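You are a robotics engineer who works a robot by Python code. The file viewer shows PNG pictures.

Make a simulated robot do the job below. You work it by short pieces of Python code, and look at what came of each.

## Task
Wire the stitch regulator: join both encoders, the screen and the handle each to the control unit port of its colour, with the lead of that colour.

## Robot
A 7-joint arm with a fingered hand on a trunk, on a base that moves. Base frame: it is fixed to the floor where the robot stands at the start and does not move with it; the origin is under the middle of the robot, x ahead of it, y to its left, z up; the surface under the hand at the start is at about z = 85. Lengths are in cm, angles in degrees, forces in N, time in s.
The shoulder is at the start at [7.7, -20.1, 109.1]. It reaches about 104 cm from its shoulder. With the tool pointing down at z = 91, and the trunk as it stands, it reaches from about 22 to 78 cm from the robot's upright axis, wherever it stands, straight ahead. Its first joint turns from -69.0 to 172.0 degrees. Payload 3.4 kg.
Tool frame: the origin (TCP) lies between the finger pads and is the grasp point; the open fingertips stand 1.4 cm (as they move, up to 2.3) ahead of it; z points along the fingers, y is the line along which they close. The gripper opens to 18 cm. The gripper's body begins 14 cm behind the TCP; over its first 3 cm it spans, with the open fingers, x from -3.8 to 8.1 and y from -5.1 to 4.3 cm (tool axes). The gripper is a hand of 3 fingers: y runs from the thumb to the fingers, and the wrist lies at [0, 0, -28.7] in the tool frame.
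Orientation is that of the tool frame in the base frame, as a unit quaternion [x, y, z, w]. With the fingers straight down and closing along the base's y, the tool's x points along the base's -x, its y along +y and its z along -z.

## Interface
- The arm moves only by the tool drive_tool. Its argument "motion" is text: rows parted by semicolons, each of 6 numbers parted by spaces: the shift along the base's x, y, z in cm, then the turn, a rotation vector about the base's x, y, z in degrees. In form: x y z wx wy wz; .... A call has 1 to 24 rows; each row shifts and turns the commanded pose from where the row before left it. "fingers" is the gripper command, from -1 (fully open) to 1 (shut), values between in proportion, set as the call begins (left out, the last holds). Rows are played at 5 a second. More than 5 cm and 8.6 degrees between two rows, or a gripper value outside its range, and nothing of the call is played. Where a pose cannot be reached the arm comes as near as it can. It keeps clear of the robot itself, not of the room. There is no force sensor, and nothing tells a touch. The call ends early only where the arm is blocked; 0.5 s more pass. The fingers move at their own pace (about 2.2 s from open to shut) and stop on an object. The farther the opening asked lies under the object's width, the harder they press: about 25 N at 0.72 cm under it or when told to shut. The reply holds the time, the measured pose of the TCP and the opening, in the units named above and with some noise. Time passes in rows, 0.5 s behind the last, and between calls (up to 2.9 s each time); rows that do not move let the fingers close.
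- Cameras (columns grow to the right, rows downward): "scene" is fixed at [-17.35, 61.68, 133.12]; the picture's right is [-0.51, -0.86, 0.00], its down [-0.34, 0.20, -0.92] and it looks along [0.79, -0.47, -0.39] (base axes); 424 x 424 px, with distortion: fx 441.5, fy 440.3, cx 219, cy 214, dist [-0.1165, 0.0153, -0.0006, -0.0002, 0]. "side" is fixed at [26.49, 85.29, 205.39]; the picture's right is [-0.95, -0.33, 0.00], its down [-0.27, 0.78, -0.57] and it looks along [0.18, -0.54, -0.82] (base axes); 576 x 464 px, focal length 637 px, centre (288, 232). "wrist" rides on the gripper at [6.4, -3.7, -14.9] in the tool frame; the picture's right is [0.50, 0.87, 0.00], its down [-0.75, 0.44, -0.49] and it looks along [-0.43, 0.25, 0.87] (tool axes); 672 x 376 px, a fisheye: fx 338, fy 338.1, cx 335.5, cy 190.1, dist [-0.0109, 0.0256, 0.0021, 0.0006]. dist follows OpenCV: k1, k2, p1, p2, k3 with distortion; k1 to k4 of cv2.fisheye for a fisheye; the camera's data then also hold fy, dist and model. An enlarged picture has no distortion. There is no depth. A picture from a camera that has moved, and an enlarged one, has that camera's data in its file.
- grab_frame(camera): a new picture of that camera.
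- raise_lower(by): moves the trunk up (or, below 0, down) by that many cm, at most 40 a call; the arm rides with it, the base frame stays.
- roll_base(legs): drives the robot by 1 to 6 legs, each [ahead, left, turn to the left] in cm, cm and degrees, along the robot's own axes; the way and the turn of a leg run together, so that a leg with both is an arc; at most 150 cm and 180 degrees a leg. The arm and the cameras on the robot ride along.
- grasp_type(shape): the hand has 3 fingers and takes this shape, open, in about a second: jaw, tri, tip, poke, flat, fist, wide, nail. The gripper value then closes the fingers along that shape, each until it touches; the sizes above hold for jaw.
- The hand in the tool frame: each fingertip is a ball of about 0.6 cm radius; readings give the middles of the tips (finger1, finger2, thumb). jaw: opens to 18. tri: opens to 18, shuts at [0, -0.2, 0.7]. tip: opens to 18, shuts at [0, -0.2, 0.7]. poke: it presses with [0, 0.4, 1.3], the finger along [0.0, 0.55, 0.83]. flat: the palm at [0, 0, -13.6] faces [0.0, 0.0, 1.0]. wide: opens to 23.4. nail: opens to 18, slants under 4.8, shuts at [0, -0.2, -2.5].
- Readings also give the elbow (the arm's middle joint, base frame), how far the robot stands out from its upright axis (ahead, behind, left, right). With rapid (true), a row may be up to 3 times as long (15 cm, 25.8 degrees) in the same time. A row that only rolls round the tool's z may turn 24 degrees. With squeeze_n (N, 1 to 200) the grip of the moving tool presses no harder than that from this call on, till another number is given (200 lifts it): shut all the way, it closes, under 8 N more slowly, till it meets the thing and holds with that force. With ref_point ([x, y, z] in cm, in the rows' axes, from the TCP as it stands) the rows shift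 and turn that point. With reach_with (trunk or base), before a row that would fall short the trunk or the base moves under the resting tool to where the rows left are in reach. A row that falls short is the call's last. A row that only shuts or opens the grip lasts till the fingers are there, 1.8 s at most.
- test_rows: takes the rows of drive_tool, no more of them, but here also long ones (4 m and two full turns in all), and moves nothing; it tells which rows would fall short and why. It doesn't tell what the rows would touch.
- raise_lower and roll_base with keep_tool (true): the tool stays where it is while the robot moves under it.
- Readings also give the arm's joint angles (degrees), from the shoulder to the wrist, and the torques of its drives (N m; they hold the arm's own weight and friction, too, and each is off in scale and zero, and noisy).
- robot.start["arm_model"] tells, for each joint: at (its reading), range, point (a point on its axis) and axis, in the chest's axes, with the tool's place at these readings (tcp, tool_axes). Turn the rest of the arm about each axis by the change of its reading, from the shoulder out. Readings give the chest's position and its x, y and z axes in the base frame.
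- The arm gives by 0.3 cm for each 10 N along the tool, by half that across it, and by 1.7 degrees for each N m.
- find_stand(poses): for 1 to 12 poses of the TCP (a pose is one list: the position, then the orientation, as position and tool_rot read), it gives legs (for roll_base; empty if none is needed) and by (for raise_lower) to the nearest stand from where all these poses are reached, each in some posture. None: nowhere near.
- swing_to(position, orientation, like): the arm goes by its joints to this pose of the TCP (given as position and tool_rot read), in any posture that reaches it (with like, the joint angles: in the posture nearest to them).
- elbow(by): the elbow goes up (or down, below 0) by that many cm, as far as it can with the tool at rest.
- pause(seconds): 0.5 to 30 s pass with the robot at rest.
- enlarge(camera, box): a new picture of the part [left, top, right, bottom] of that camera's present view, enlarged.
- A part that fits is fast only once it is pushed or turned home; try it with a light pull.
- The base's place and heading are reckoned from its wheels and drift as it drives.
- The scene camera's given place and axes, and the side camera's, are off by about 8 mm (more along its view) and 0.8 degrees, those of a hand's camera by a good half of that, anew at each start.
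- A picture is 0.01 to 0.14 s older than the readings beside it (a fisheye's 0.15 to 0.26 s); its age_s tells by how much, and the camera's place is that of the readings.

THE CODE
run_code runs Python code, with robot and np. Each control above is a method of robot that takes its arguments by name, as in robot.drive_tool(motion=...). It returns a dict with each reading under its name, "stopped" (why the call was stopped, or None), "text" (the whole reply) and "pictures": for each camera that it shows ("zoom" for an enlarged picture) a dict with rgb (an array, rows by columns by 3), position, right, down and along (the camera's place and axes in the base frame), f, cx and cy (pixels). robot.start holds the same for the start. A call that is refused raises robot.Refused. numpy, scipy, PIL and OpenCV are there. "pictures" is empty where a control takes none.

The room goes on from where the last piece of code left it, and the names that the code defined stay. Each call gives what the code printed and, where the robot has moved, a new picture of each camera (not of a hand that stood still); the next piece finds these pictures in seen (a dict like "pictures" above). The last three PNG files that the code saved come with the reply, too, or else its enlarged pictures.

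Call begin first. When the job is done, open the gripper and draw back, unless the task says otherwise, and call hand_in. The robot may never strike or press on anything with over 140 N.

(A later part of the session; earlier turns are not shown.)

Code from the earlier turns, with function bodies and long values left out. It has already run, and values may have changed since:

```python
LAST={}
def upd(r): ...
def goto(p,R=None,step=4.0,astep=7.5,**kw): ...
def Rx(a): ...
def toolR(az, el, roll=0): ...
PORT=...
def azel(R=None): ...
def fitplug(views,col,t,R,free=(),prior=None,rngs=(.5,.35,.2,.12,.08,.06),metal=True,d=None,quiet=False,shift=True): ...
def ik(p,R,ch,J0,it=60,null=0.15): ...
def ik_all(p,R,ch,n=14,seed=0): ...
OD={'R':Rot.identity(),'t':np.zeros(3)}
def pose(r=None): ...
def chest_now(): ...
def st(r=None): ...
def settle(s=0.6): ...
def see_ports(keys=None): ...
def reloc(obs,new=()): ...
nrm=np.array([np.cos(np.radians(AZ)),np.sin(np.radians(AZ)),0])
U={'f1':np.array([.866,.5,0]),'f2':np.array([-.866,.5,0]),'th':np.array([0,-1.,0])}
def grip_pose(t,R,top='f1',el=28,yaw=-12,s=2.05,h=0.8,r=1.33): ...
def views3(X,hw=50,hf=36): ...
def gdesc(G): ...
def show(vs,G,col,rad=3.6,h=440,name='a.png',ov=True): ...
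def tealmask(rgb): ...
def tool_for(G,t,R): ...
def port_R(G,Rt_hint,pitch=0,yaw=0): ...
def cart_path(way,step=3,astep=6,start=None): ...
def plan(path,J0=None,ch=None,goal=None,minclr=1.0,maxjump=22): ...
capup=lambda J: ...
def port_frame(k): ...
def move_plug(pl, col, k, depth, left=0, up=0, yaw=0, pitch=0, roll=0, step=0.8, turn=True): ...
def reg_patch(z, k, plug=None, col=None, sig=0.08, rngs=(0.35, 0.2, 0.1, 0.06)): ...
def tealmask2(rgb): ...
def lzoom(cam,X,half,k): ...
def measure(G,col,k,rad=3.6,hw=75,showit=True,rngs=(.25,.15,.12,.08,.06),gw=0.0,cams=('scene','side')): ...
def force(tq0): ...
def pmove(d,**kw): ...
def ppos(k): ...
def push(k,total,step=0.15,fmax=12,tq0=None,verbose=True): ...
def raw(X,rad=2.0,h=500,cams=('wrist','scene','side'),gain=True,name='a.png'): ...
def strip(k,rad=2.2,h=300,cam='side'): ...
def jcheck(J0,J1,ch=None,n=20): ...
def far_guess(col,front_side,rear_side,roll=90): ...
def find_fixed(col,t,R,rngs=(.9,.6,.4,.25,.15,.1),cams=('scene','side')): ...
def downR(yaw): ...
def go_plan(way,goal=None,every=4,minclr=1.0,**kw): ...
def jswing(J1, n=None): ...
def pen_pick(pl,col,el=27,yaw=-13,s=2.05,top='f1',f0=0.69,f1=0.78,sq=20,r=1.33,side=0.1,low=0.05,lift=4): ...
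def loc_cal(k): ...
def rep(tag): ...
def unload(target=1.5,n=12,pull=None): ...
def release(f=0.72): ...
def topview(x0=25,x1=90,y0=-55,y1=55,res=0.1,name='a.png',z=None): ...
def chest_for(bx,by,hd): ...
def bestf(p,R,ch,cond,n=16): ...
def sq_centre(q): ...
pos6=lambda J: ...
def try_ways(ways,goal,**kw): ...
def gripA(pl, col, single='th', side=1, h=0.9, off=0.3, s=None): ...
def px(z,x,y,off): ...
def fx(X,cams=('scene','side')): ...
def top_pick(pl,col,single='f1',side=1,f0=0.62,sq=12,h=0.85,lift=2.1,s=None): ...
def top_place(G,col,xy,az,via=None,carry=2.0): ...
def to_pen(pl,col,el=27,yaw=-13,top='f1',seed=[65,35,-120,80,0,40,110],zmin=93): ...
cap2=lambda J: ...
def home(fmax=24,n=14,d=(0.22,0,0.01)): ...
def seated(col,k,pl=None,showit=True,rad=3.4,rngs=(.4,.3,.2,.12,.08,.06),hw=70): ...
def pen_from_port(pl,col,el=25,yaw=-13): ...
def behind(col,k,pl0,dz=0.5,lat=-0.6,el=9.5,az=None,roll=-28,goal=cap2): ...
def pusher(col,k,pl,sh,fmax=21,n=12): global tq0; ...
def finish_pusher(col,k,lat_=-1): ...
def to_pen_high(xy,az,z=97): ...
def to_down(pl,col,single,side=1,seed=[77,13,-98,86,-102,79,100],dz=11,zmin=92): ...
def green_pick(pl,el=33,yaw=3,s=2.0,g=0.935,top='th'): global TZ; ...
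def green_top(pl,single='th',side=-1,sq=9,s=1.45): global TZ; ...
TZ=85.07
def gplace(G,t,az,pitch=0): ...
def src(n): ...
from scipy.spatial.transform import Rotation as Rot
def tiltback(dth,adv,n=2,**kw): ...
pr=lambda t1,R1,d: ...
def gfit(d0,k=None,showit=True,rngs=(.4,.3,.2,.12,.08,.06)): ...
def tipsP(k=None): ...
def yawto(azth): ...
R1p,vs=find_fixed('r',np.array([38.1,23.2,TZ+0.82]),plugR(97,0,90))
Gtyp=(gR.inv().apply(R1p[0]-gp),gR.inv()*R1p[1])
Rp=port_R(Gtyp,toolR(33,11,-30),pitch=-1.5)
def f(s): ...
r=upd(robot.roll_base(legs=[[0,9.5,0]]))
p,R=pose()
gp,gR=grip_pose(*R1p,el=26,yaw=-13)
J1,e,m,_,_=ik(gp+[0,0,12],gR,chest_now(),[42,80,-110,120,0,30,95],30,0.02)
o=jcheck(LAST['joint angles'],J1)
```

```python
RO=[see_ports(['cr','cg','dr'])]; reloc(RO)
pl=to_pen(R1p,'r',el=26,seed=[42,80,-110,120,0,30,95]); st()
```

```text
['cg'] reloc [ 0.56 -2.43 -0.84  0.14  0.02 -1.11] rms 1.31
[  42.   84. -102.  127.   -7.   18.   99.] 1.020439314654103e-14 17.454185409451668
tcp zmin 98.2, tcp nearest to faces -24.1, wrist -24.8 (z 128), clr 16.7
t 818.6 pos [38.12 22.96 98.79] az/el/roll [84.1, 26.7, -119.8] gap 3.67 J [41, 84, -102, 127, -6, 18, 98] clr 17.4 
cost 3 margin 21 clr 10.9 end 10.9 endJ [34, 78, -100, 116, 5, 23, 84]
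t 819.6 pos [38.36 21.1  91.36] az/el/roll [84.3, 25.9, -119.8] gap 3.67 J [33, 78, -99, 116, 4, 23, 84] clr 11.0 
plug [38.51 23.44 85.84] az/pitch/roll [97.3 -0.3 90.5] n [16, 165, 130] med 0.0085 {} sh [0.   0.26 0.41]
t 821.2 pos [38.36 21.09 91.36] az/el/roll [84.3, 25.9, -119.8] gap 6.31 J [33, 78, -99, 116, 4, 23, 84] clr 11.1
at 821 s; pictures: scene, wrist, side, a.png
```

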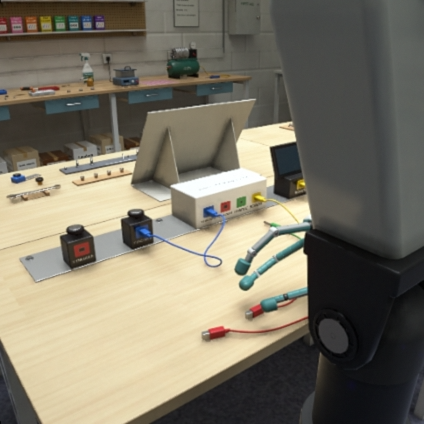

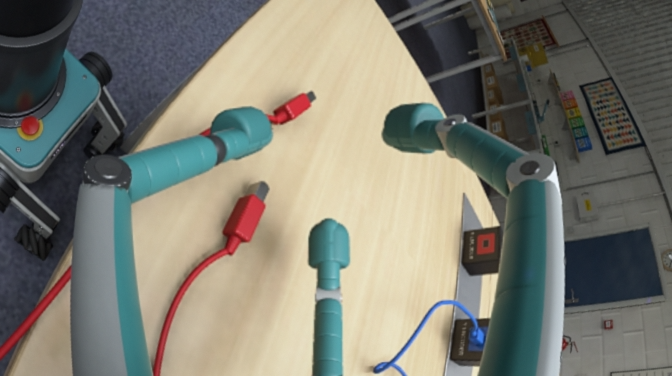

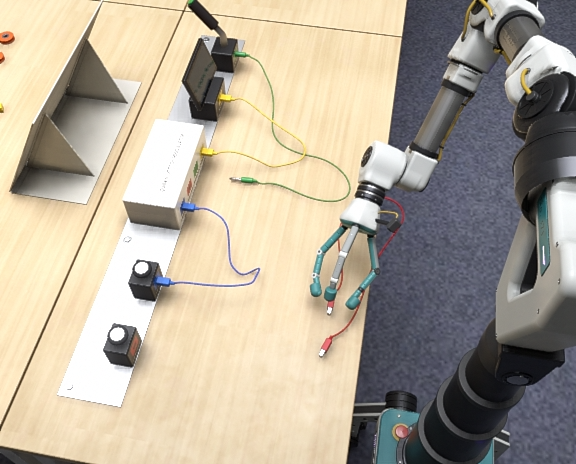

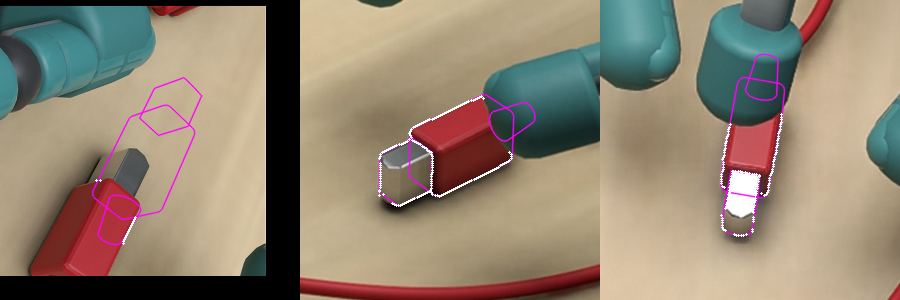

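```python
OD['R']=Rot.from_rotvec([-0.04,-0.02,0.55],degrees=True); OD['t']=np.array([-0.38,0.12,-0.09]); st()
gp,gR=grip_pose(*R1p,el=26,yaw=-13); goto(gp+[0,0,4.5],gR,step=1.5); settle(); st()
vs=views3(R1p[0]+R1p[1].apply([-1,0,0]),55); vs[0]['ws']=1; vs[1]['ws']=vs[2]['ws']=0.06
pl=fitplug(vs,'r',*R1p,rngs=(.9,.6,.4,.25,.15,.1,.06))[:2]; show(vs,pl,'r',h=400,rad=4); print(TZ)
```

```text
t 821.2 pos [37.62 23.23 92.17] az/el/roll [85.4, 26.0, -119.8] gap 6.31 J [33, 78, -99, 116, 4, 23, 84] clr 12.0 
t 822.7 pos [38.61 21.03 91.12] az/el/roll [84.2, 26.3, -120.1] gap 6.31 J [32, 79, -99, 114, 6, 26, 82] clr 11.4 
plug [38.16 23.25 85.62] az/pitch/roll [97.2 -0.4 90.9] n [208, 205, 186] med 0.0058 {} sh [0.   0.28 0.18]
85.07
at 823 s; pictures: scene, wrist, side, a.png
```

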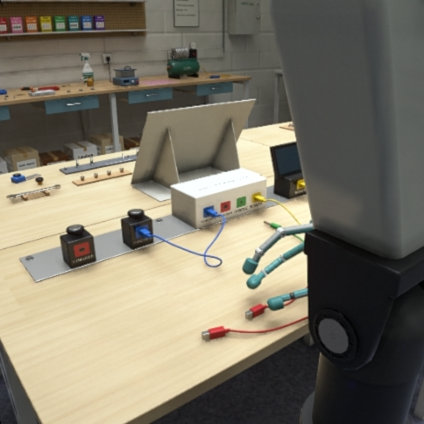

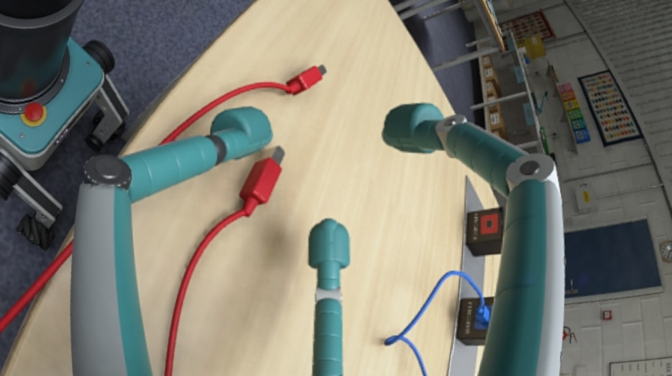

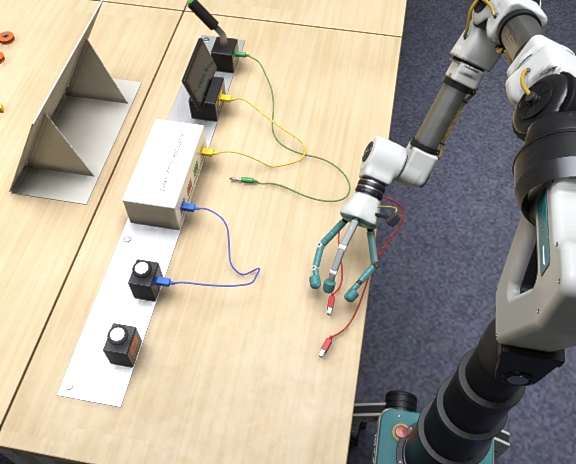

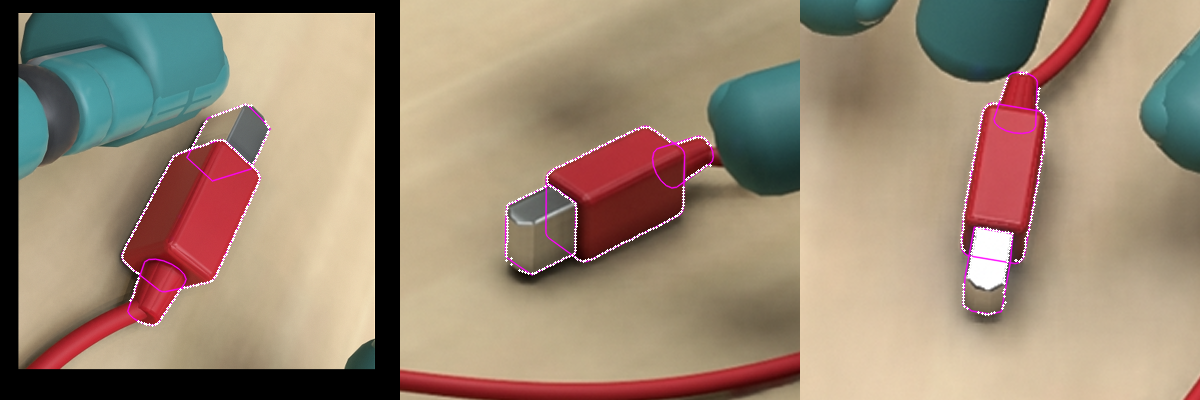

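```python
TZ=84.95
pl=fitplug(vs,'r',*pl,prior=lambda t1,R1,d:[(t1[2]-85.75)*0.5])[:2]
G=pen_pick(pl,'r',el=26,f0=0.66,f1=0.765,r=1.4,low=0)
```

```text
plug [38.14 23.23 85.65] az/pitch/roll [97.2 -0.4 90.8] n [210, 202, 186] med 0.0059 {} sh [0.   0.3  0.22]
t 826.9 pos [38.2  20.7  86.99] az/el/roll [84.4, 25.9, -119.4] gap 2.95 J [29, 74, -98, 108, 9, 28, 78] clr 7.7 
[[-1.02, 2.99, 0.1], [-2.72, 0.15, 1.57], [-1.91, 0.04, -2.0]] [3.7  0.85 0.79]
[2.92 0.77 0.61] [7.88, 14.3, 3.8, 3.84, -0.75, -0.28, -0.31]
[[0.63, 0.39, 0.64], [-0.91, 0.82, 0.76], [-0.03, -0.99, 0.63]] 1.08
t 831.2 pos [38.16 20.8  90.37] az/el/roll [84.4, 26.1, -119.5] gap 1.11 J [31, 78, -98, 113, 6, 27, 82] clr 10.8 
plug [ 0.28 -0.14  2.82] az/pitch/roll [  3.2  65.1 -68. ] n [79, 126, 111] med 0.0095 {} sh [0.   0.22 0.07]
in hand: origin [ 0.28 -0.14  2.82] axis [0.42 0.02 0.91] off-axis 24.9 tips in plug [[-1.87, 1.27, 0.04], [-2.49, 0.25, 1.0], [-2.14, 0.24, -0.99]]
[95.1 -3.4 88.4]
at 832 s; pictures: scene, wrist, side, a.png
```

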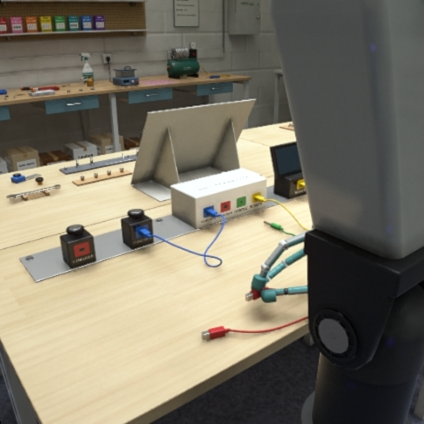

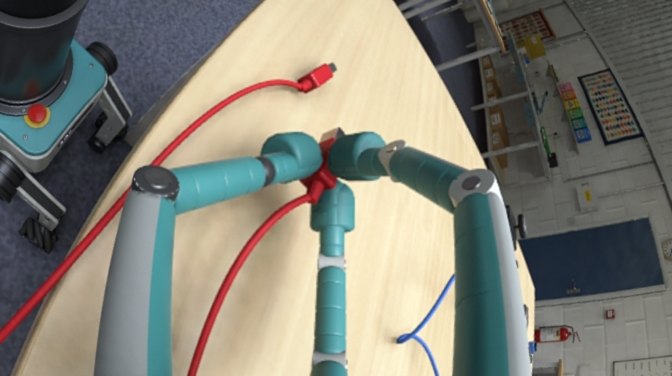

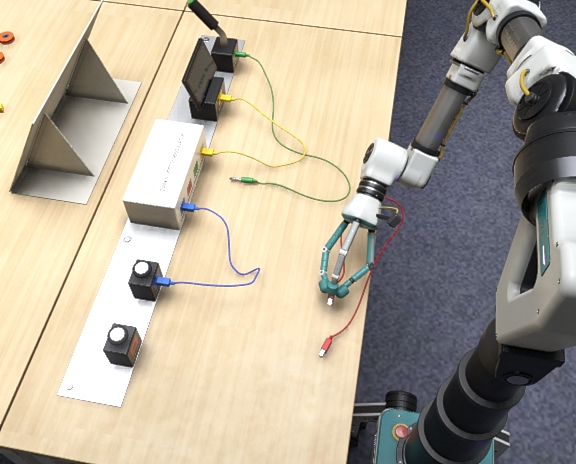

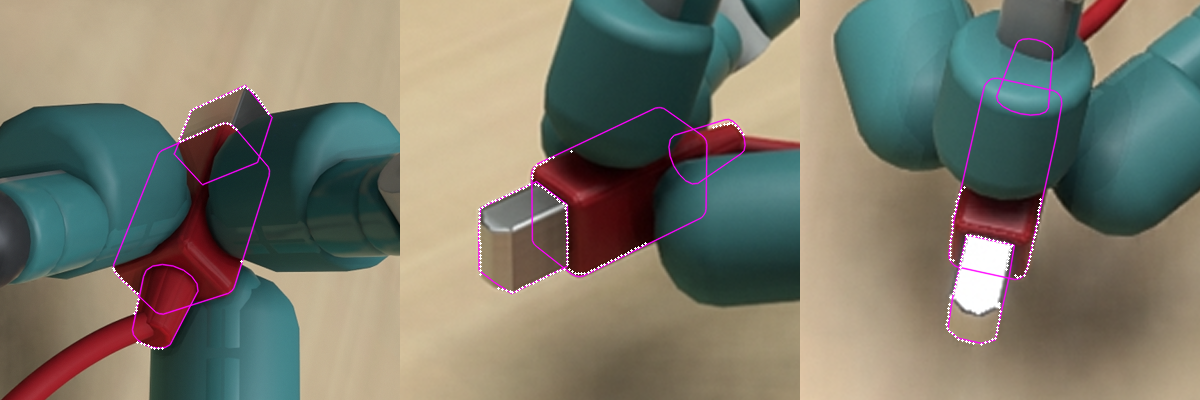

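```python
ways=[[(np.array([43,21,94.]),toolR(82,8,-105)),(np.array([50,18,94.5]),toolR(55,8,-60)),(np.array([52,17,95]),toolR(45,9,-47))]]
for w in ways:
    JJ=plan(cart_path(w),goal=lambda J:0 if J[5]>22 else 200)
    print(np.round(JJ[::3]).astype(int))
Rp=port_R(G,toolR(33,11,-30),pitch=-1.5); pa,Ra=tool_for(G,PORT['cr']-4.3*nrm,Rp); print(pa,azel(Ra))
for by in(31.7,26,21,16):
    ch=chest_for(10.4-0.141*by,by,7.6); print(by,[f(s) for s in ik_all(*w[-1],ch,10) if s[2][5]>0][:2])
```

```text
cost 7 margin 23 clr 6.1 end 8.2 endJ [22, 75, -86, 121, 83, 40, 97]
[[ 31  78 -98 113   6  27  82]
 [ 31  74 -98 103  15  44  88]
 [ 29  72 -97 101  25  49  93]
 [ 27  73 -95 105  37  47  97]
 [ 25  74 -93 111  51  43 100]
 [ 23  75 -89 117  69  40  99]]
[70.56  3.64 89.81] (np.float64(31.5), np.float64(10.4), np.float64(-22.7))
31.7 [(24, 8.4, [-20, 67, -37, 120, 67, 25, 104]), (23, 8.2, [19, 75, -84, 121, 82, 39, 96])]
26 [(20, 8.2, [18, 70, -81, 124, 93, 37, 83]), (20, 8.2, [39, 70, -104, 124, 96, 44, 83])]
21 [(18, 8.5, [17, 65, -77, 126, 104, 35, 70]), (18, 8.4, [39, 64, -104, 126, 105, 45, 74])]
16 [(18, 9.5, [-8, 51, -42, 126, 123, 17, 42]), (17, 9.0, [16, 59, -75, 127, 113, 35, 58])]
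at 832 s; pictures: none, as the robot has not moved
```

```python
ok=go_plan(ways[0],goal=lambda J:0 if J[5]>22 else 200,every=3)
if ok:
    r=upd(robot.roll_base(legs=[[0,-7,0]])); print(r['stopped'],r['robot x, y, heading']); st()
```

```text
cost 7 margin 23 clr 6.1 end 8.2 endJ [22, 75, -86, 121, 83, 40, 97]
t 838.4 pos [51.99 16.94 95.04] az/el/roll [44.9, 9.0, -46.9] gap 1.06 J [20, 76, -84, 122, 83, 40, 95] clr 8.4 
None [6.95, 24.35, 7.3]
t 840.2 pos [53.34  7.58 94.38] az/el/roll [45.4, 8.4, -46.1] gap 1.11 J [20, 75, -84, 122, 84, 39, 95] clr 7.4
at 841 s; pictures: scene, wrist, side
```

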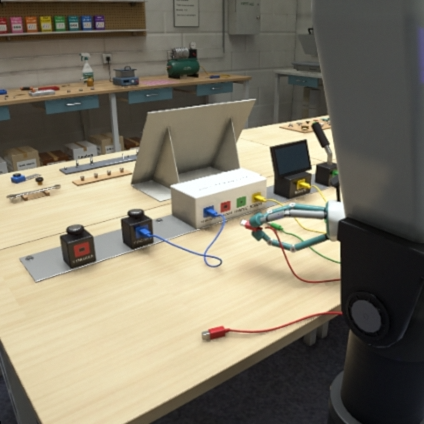

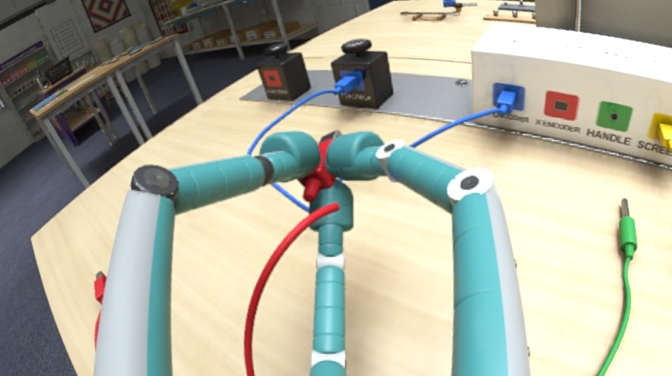

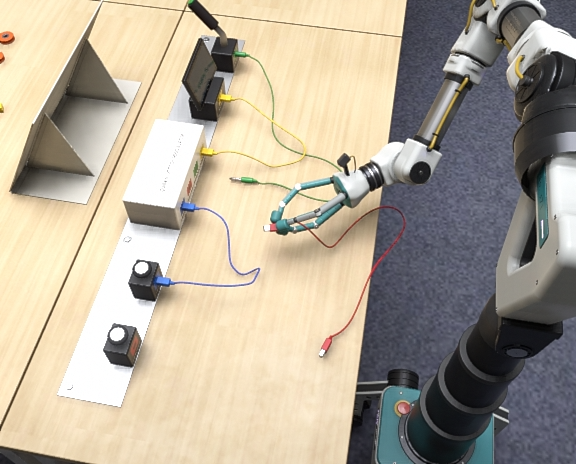

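```python
settle(1.5); st(); t_,R_=pose(); raw(t_+R_.apply(G[0])+(R_*G[1]).apply([-3,0,0]),rad=4.5,h=440)
```

```text
t 842.9 pos [53.1   8.99 94.72] az/el/roll [45.3, 8.7, -46.9] gap 1.07 J [20, 75, -84, 122, 83, 39, 95] clr 8.1
at 844 s; pictures: scene, wrist, side, a.png
```

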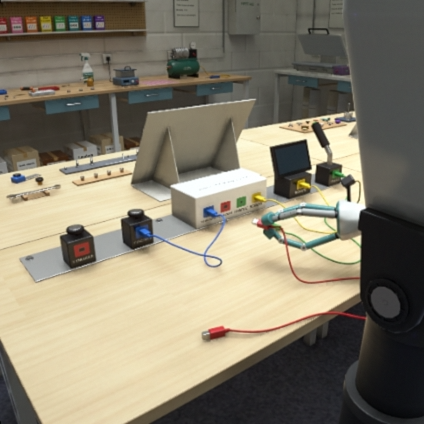

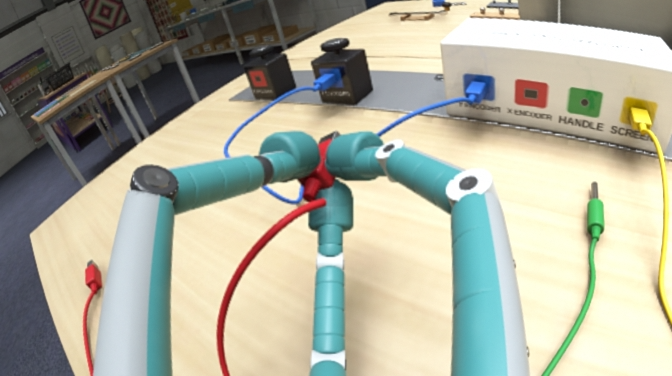

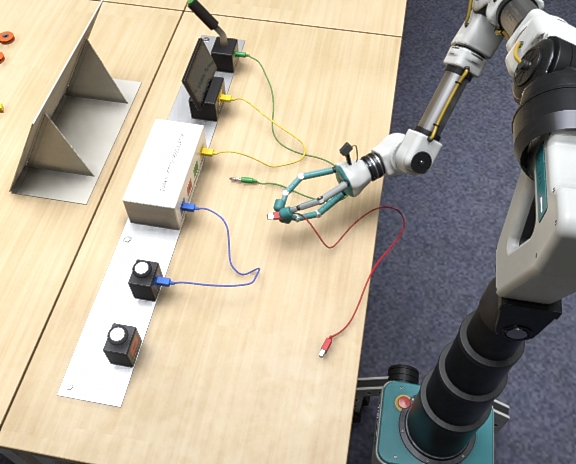

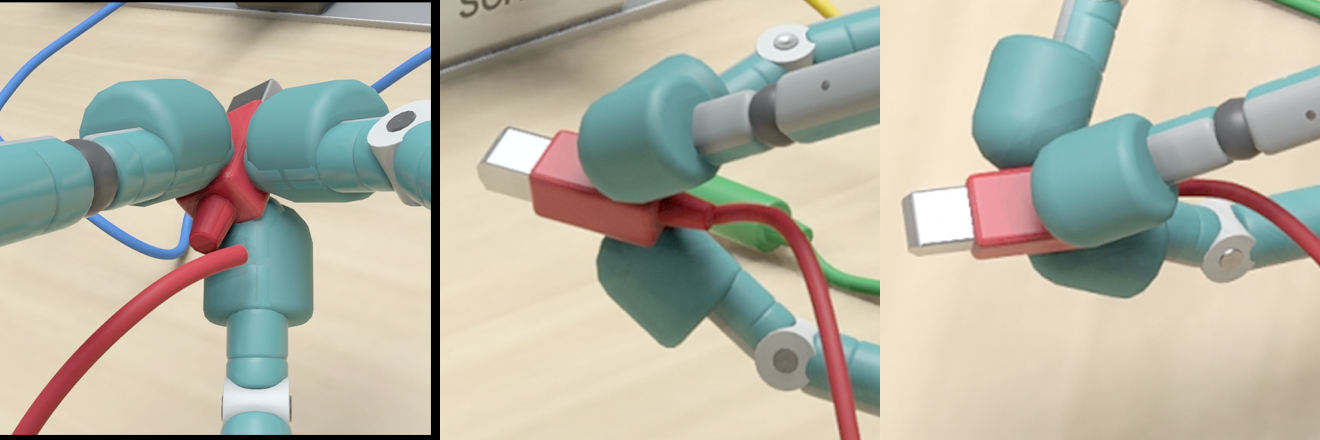

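```python
upd(robot.pause(seconds=2)); st()
r=upd(robot.roll_base(legs=[[0,-8,0.3]],keep_tool=True)); print(r['stopped'],r['robot x, y, heading']); st()
upd(robot.pause(seconds=4)); st()
RO=[see_ports(['cr','cg','dr'])]
```

```text
t 845.6 pos [53.05  9.35 94.77] az/el/roll [45.2, 8.9, -47.1] gap 1.07 J [20, 76, -84, 121, 82, 40, 96] clr 8.1 
None [7.73, 16.46, 7.9]
t 848.2 pos [53.02  9.46 95.  ] az/el/roll [45.5, 9.0, -46.9] gap 1.08 J [20, 69, -82, 126, 97, 37, 78] clr 8.3 
t 852.2 pos [53.02  9.36 94.84] az/el/roll [45.4, 9.0, -46.9] gap 1.09 J [20, 69, -82, 126, 97, 37, 78] clr 8.3 
['cr', 'cg']
at 853 s; pictures: scene, wrist, side, 1626_zoom.png, 1627_zoom.png
```

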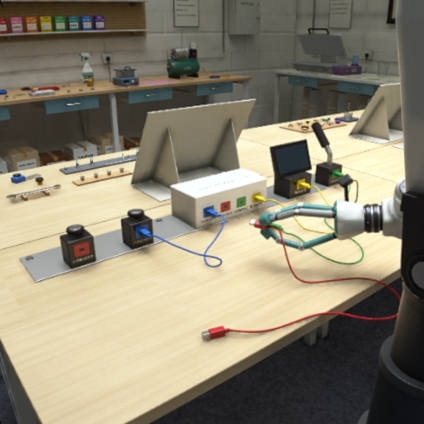

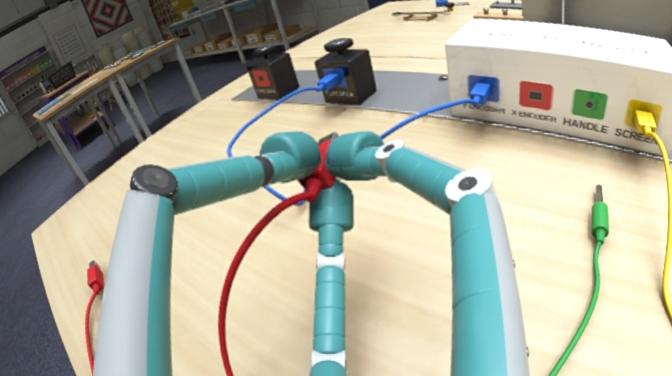

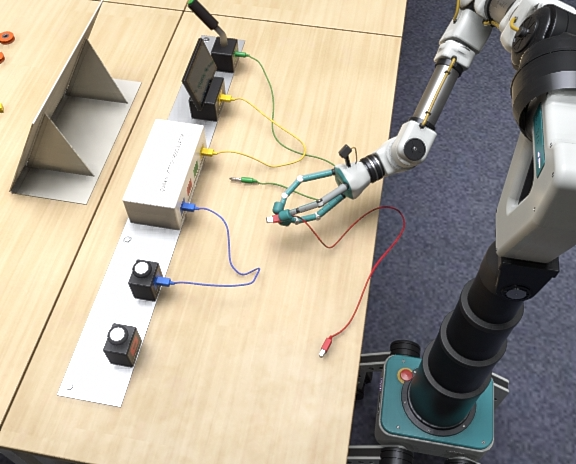

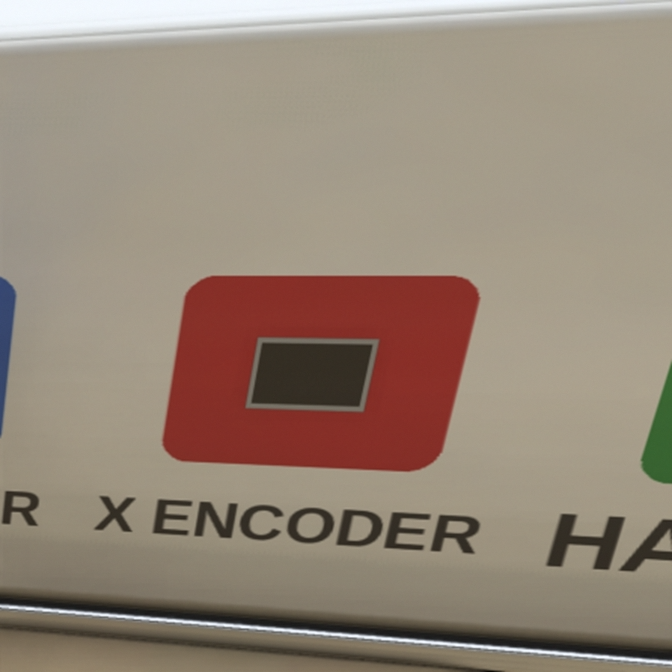

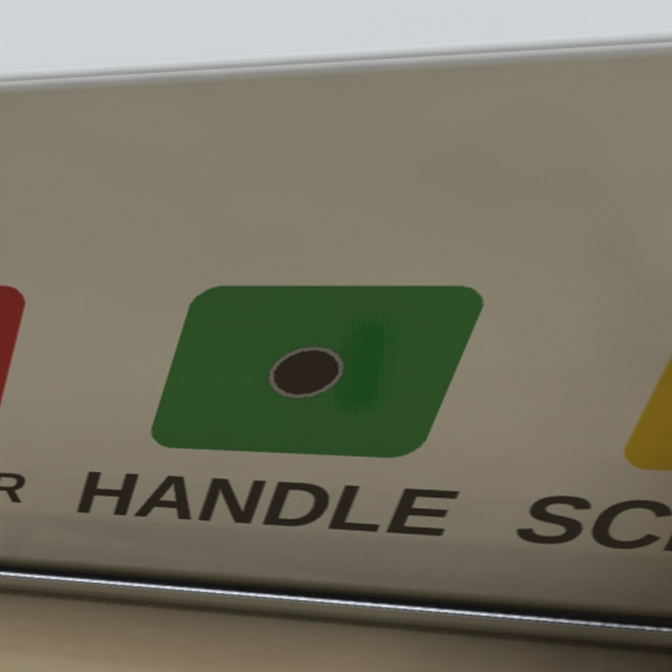

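```python
def safe_reloc(RO,lim=1.2):
    old=dict(OD); p0=pose()[0]; reloc(RO); d=pose()[0]-p0; print('tool shift',d)
    if np.linalg.norm(d)>lim or abs(d[2])>0.35: OD.update(old); print('REJECTED')
K='cr'
pm=pa-7*nrm+[0,0,3.0]
ok=go_plan([(pm,Ra)],goal=capup,every=3)
upd(robot.pause(seconds=1)); RO.append(see_ports(['cr','cg','dr'])); safe_reloc(RO); st()
```

```text
cost 3 margin 21 clr 6.8 end 6.8 endJ [23, 65, -75, 115, 111, 38, 100]
t 854.9 pos [63.69  2.66 92.8 ] az/el/roll [31.4, 10.4, -22.4] gap 1.09 J [22, 65, -74, 116, 112, 38, 100] clr 7.1 
['cr', 'cg'] reloc [ 0.04  0.07  0.1   0.06 -0.04  0.17] rms 0.41
tool shift [0.05 0.09 0.1 ]
t 856.5 pos [63.77  2.78 92.85] az/el/roll [31.6, 10.5, -22.5] gap 1.11 J [22, 65, -74, 116, 112, 38, 100] clr 7.1
at 856 s; pictures: scene, wrist, side, 1634_zoom.png, 1635_zoom.png
```

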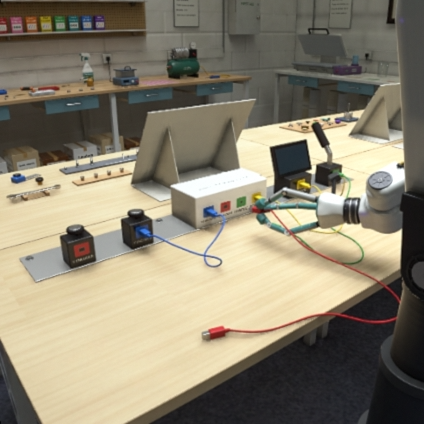

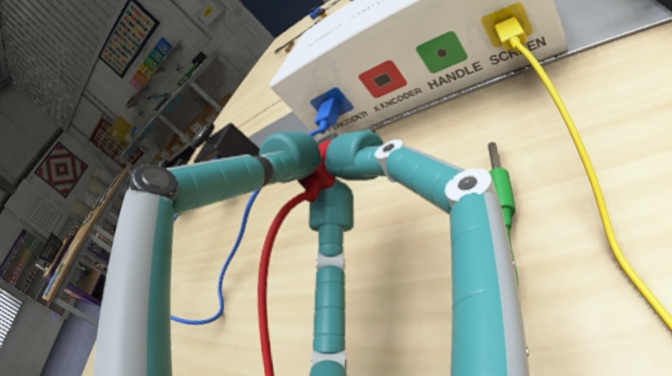

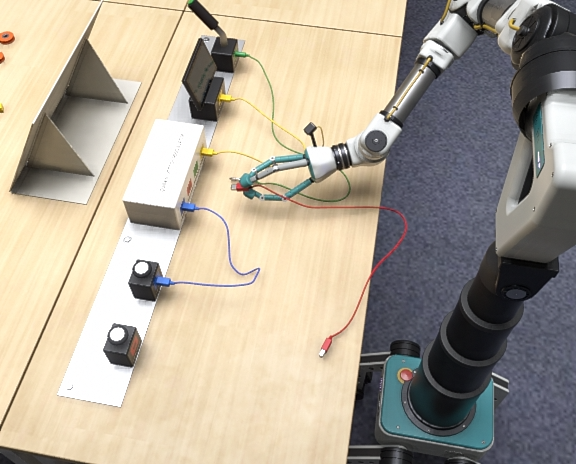

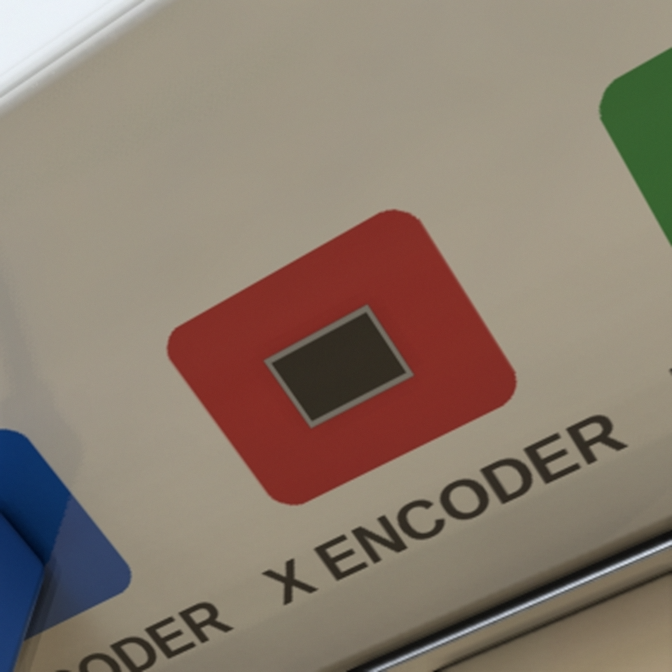

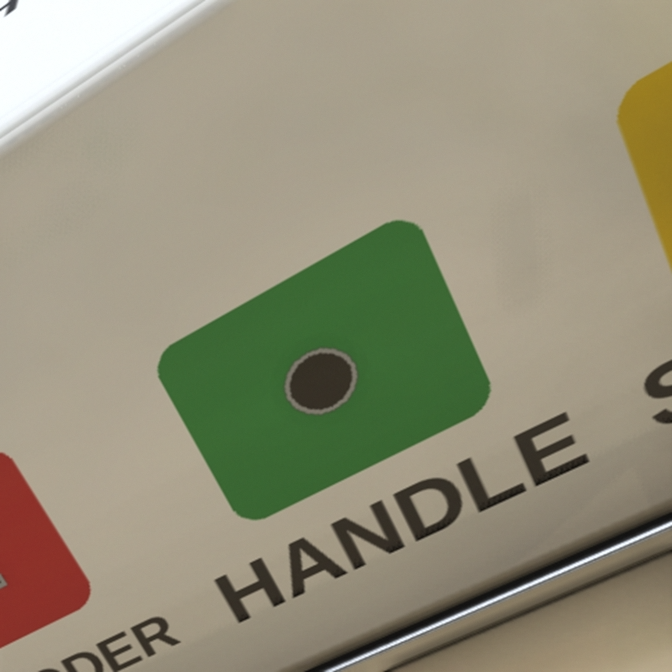

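```python
ok=go_plan([(pa+[-2,-0.3,1.2],Ra),(pa,Ra)],goal=capup,every=2,minclr=0.8)
upd(robot.pause(seconds=1))
G,pl,tip,ang=measure(G,'r',K,rad=4.5,rngs=(.45,.3,.2,.12,.08,.06)); gdesc(G)
```

```text
cost 2 margin 33 clr 3.7 end 3.7 endJ [26, 57, -73, 102, 109, 32, 105]
t 858.4 pos [70.62  3.65 89.93] az/el/roll [31.5, 10.4, -22.5] gap 1.11 J [24, 57, -70, 103, 108, 31, 104] clr 4.0 
tip (in,left,up) [-3.19  0.32 -0.29] by old G [-2.99 -0.06 -0.11] y/p/r [ 6.8 -7.4  0.5] | G [ 0.01 -0.19  2.76] [0.28 0.07 0.96] n [51, 80, 112] reg (array([-0.05, -0.02, -0.11]), [24, 24, 24, 24], 0.002) [0.01, 0.02, 0.04]
in hand: origin [ 0.01 -0.19  2.76] axis [0.28 0.07 0.96] off-axis 16.7 tips in plug [[-1.8, 1.21, 0.17], [-2.27, 0.2, 1.04], [-2.1, 0.29, -0.99]]
at 860 s; pictures: scene, wrist, side, a.png
```

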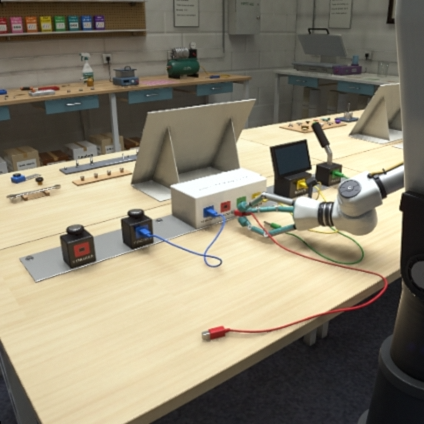

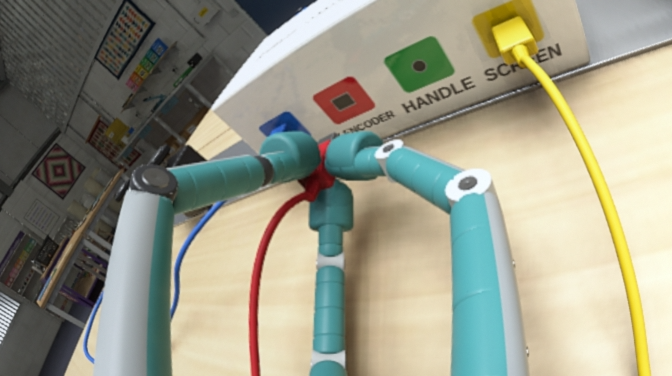

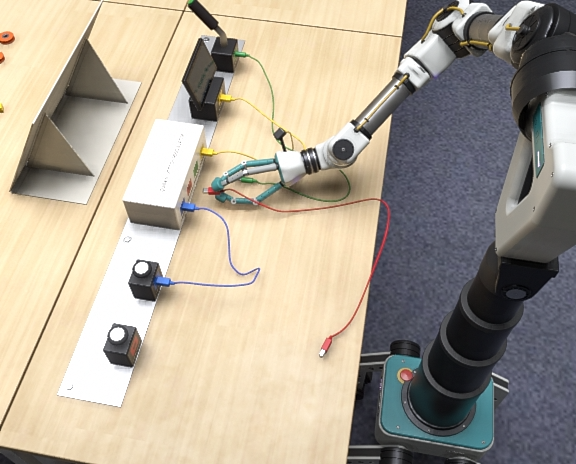

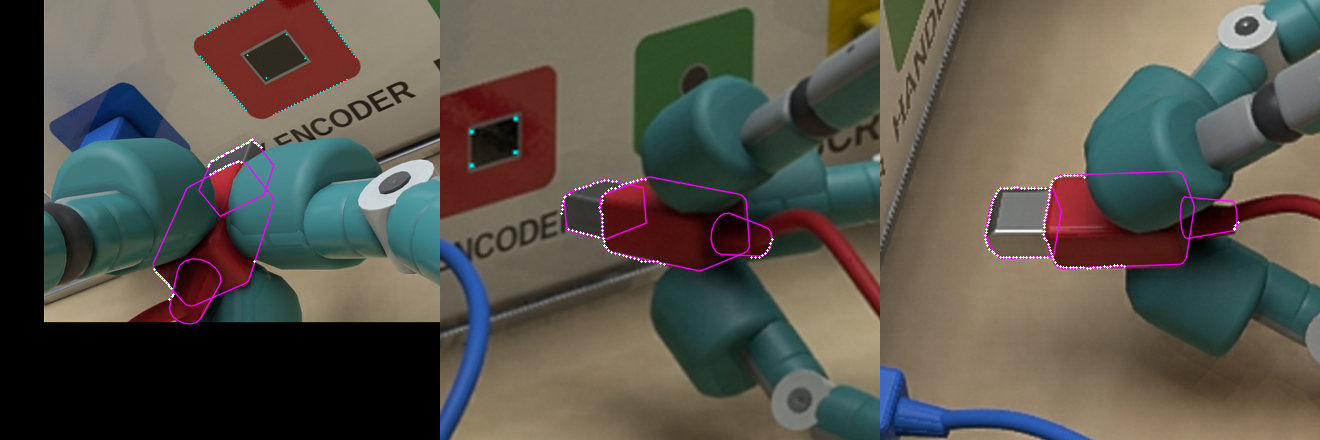

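```python
t_,R_=pose(); print(R_.apply(U['f2']),R_.apply(U['f1']))
raw(t_+R_.apply([0,0,-6])+[0,0,-2],rad=10,h=600,cams=('scene','side'))
```

```text
[-0.44  0.44 -0.78] [ 0.5  -0.86 -0.13]
at 860 s; pictures: a.png
```

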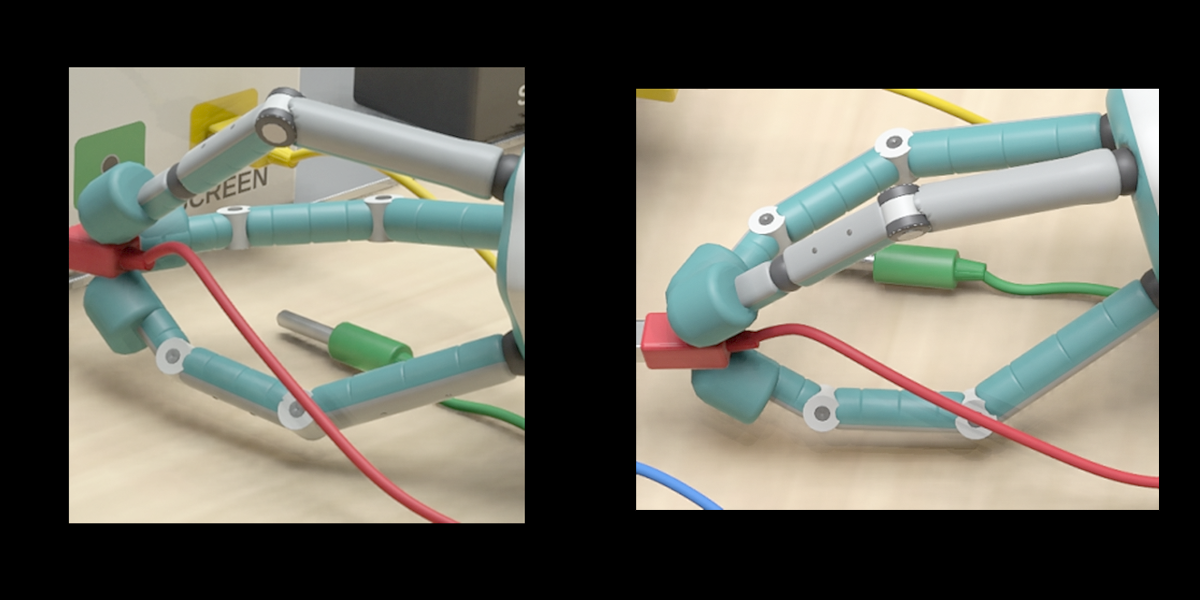

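```python
move_plug(pl,'r',K,-2.4,pitch=-2.5,yaw=-1,up=0.1); st()
G,pl,tip,ang=measure(G,'r',K,gw=0.3,showit=False)
move_plug(pl,'r',K,-1.2,pitch=-2.5,yaw=-1); st(); upd(robot.pause(seconds=0.8))
G,pl,tip,ang=measure(G,'r',K,gw=0.3)
```

```text
t 862.5 pos [71.12  3.99 89.89] az/el/roll [23.5, 6.0, -24.3] gap 1.11 J [21, 52, -68, 101, 110, 41, 98] clr 1.8 
tip (in,left,up) [-2.35  0.11  0.09] by old G [-2.35  0.07  0.1 ] y/p/r [-0.8 -2.7 -0.1] | G [-0.01 -0.19  2.77] [0.28 0.07 0.96] n [54, 76, 100] reg (array([ 0.  , -0.01, -0.02]), [24, 24, 6, 16], 0.002) [0.0, 0.02, 0.03]
t 864.1 pos [72.36  3.94 89.77] az/el/roll [23.6, 5.6, -24.7] gap 1.12 J [22, 51, -68, 99, 109, 40, 99] clr 1.6 
tip (in,left,up) [-1.21 -0.04  0.03] by old G [-1.19 -0.04  0.01] y/p/r [-0.7 -2.1 -0.5] | G [-0.   -0.21  2.74] [0.28 0.06 0.96] n [55, 68, 102] reg (array([-0.02, -0.07, -0.04]), [24, 24, 0, 4], 0.004) [0.0, 0.01, 0.03]
at 865 s; pictures: scene, wrist, side, a.png
```

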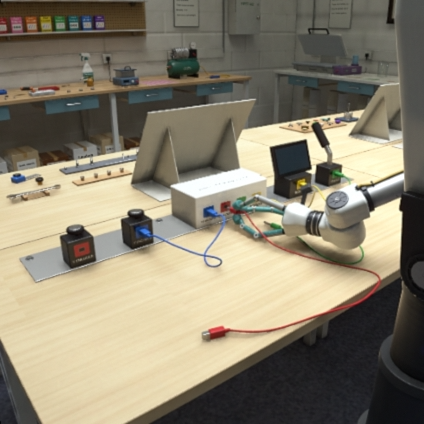

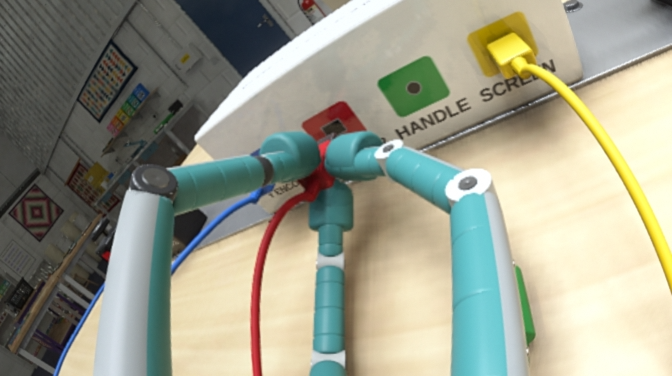

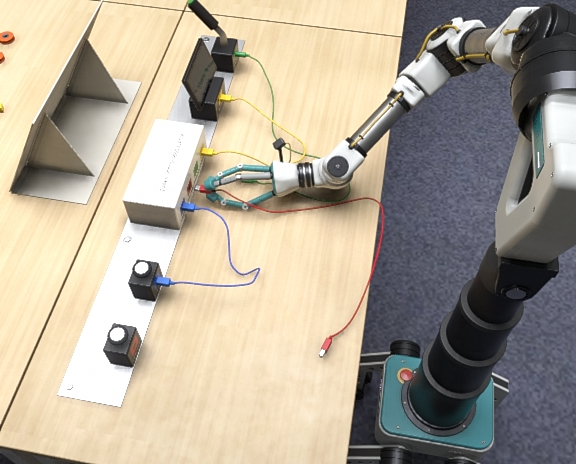

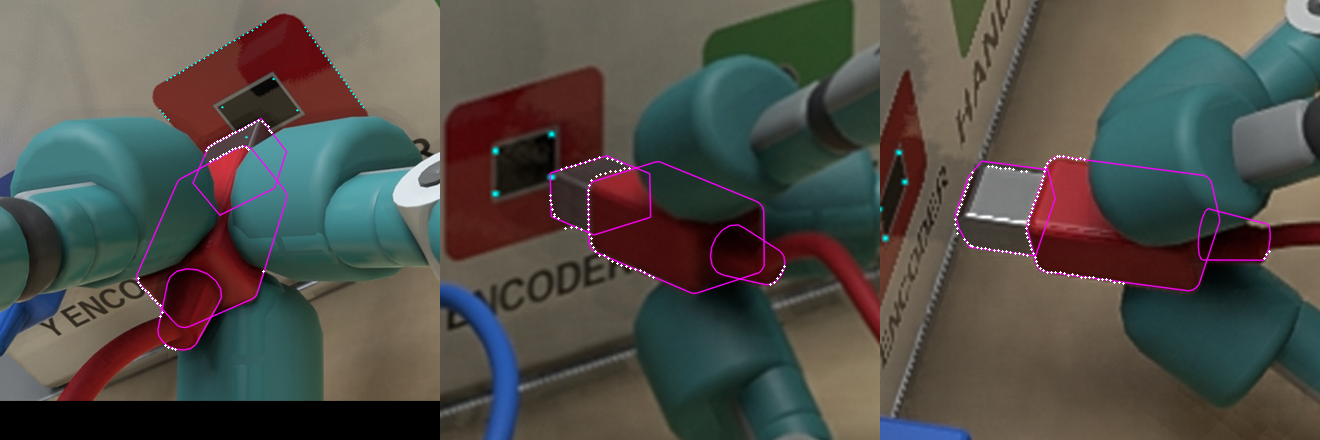

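```python
move_plug(pl,'r',K,-0.45,turn=False,up=0.02); settle()
done,tq0=push(K,2.1,fmax=7)
raw(PORT[K]-1.0*nrm,rad=2.5,h=440)
```

```text
0.15 [-4.35 -0.79  0.2 ] F [0. 0. 0.] 1.11 
0.30 [-4.12 -0.85  0.21] F [-1.1 -0.2  0.4] 1.11 
0.45 [-3.88 -0.65  0.12] F [-0.6 -0.2  0.4] 1.11 
0.60 [-3.87 -0.64  0.14] F [ 0.5 -0.  -0.2] 1.11 
0.75 [-3.6  -0.75  0.23] F [ 0.8 -0.1 -0.1] 1.12 
0.90 [-3.72 -0.92  0.13] F [ 1.5 -0.1  0.2] 1.12 
1.05 [-3.49 -0.73  0.25] F [ 1.  -0.1  0.5] 1.11 
1.20 [-3.42 -0.82  0.27] F [3.7 0.5 0.3] 1.17 
1.35 [-3.11 -0.73  0.25] F [1.8 0.2 0.4] 1.18 
1.50 [-3.08 -0.77  0.31] F [4.4 0.6 0.6] 1.17 
1.65 [-3.06 -0.77  0.24] F [ 6.6  0.8 -0.1] 1.18 
1.80 [-3.05 -0.75  0.26] F [6.4 1.  0.4] 1.18 
1.95 [-2.97 -0.82  0.19] F [10.1  1.2 -0.6] 1.18
at 875 s; pictures: scene, wrist, side, a.png
```

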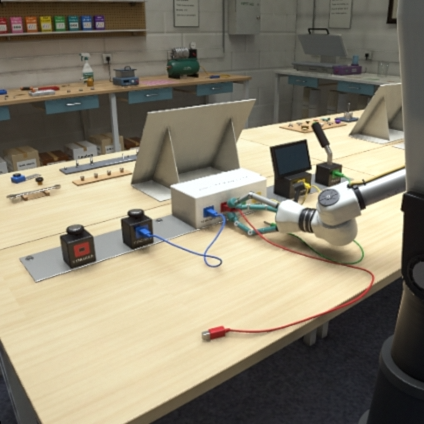

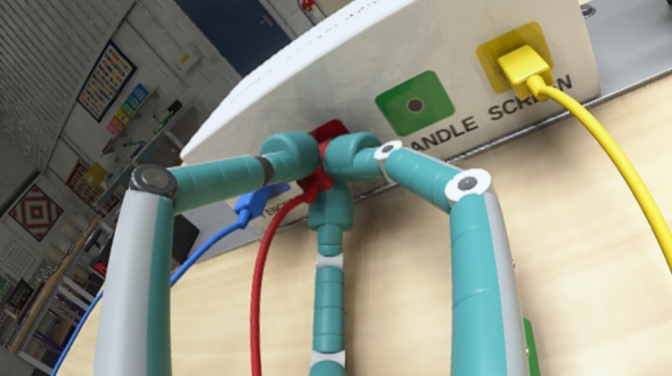

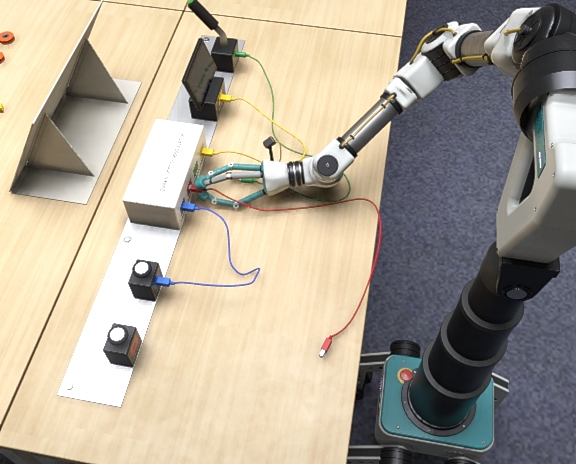

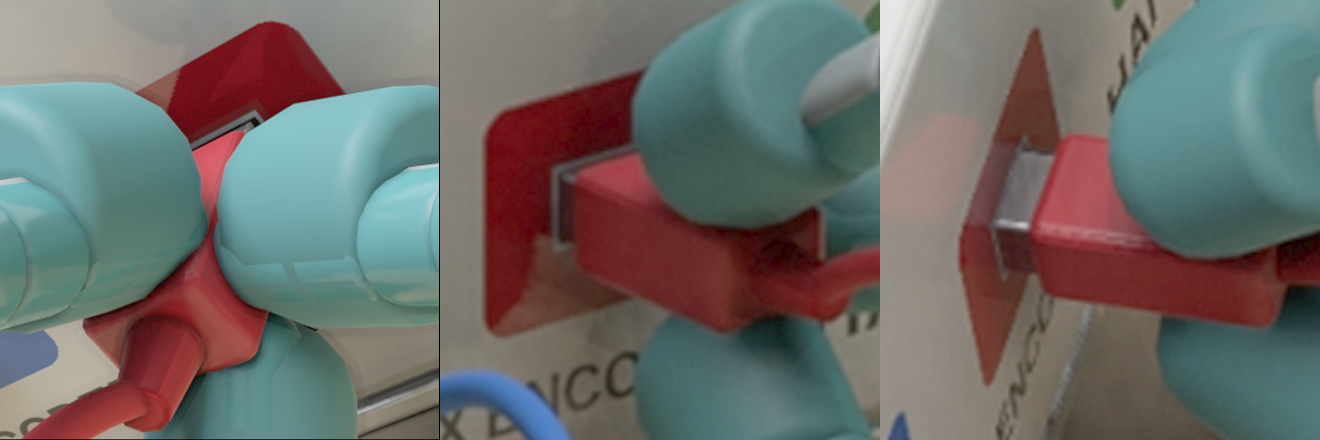

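```python
home(fmax=16,n=6,d=(0.2,0,0.01))
```

```text
0 [-2.73 -0.88  0.15] F [11.3  1.8 -0.4] 1.2
1 [-2.46 -0.96  0.27] F [8.9 1.2 0.6] 1.22
2 [-2.49 -0.72  0.15] F [11.7  1.3  0.1] 1.23
3 [-2.46 -0.71  0.15] F [13.8  1.9  0.5] 1.25
4 [-2.28 -0.91  0.32] F [17.7  3.4 -1.4] 1.26
at 881 s; pictures: scene, wrist, side, a.png
```

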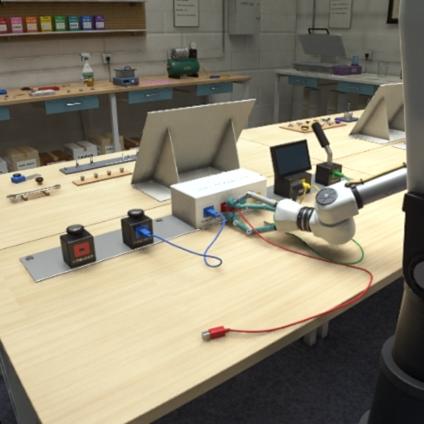

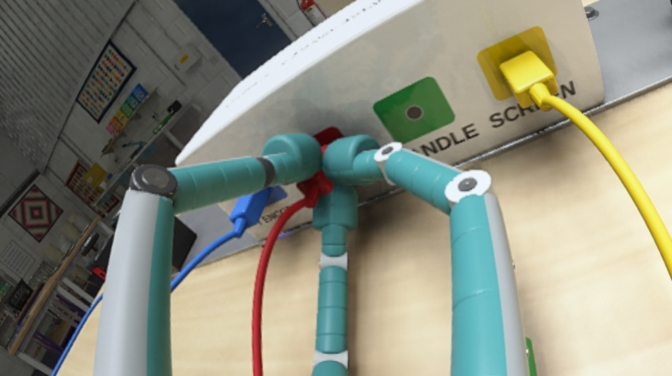

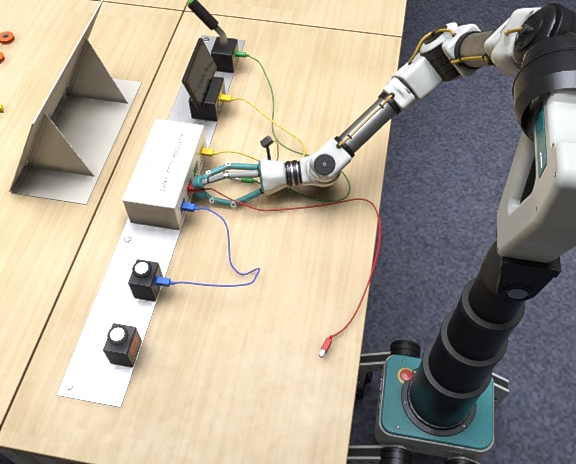

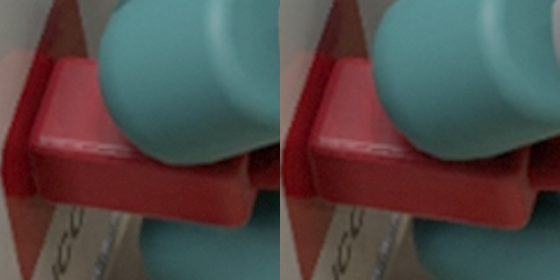

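```python
unload(pull=4); pmove([0.15,0,0]); release(0.68)
p2,sh=seated('r',K)
```

```text
pulled [-2.55 -0.91  0.37] F [-6.2 -0.3  3.1] 1.18
open [-2.71 -0.87  0.67] F [-1.1 -0.4  0.6] 2.81
t 890.6 pos [69.99  2.6  91.55] az/el/roll [23.7, 5.7, -24.7] gap 2.72 J [20, 56, -67, 106, 111, 41, 97] clr 3.5 
cr shoulder (in,left,up) [0.02 0.02 0.04] y/p/r [ 0.1 -0.9 -2.4] n [60, 52, 113] reg [-0.05 -0.06  0.07]
at 891 s; pictures: scene, wrist, side, a.png
```

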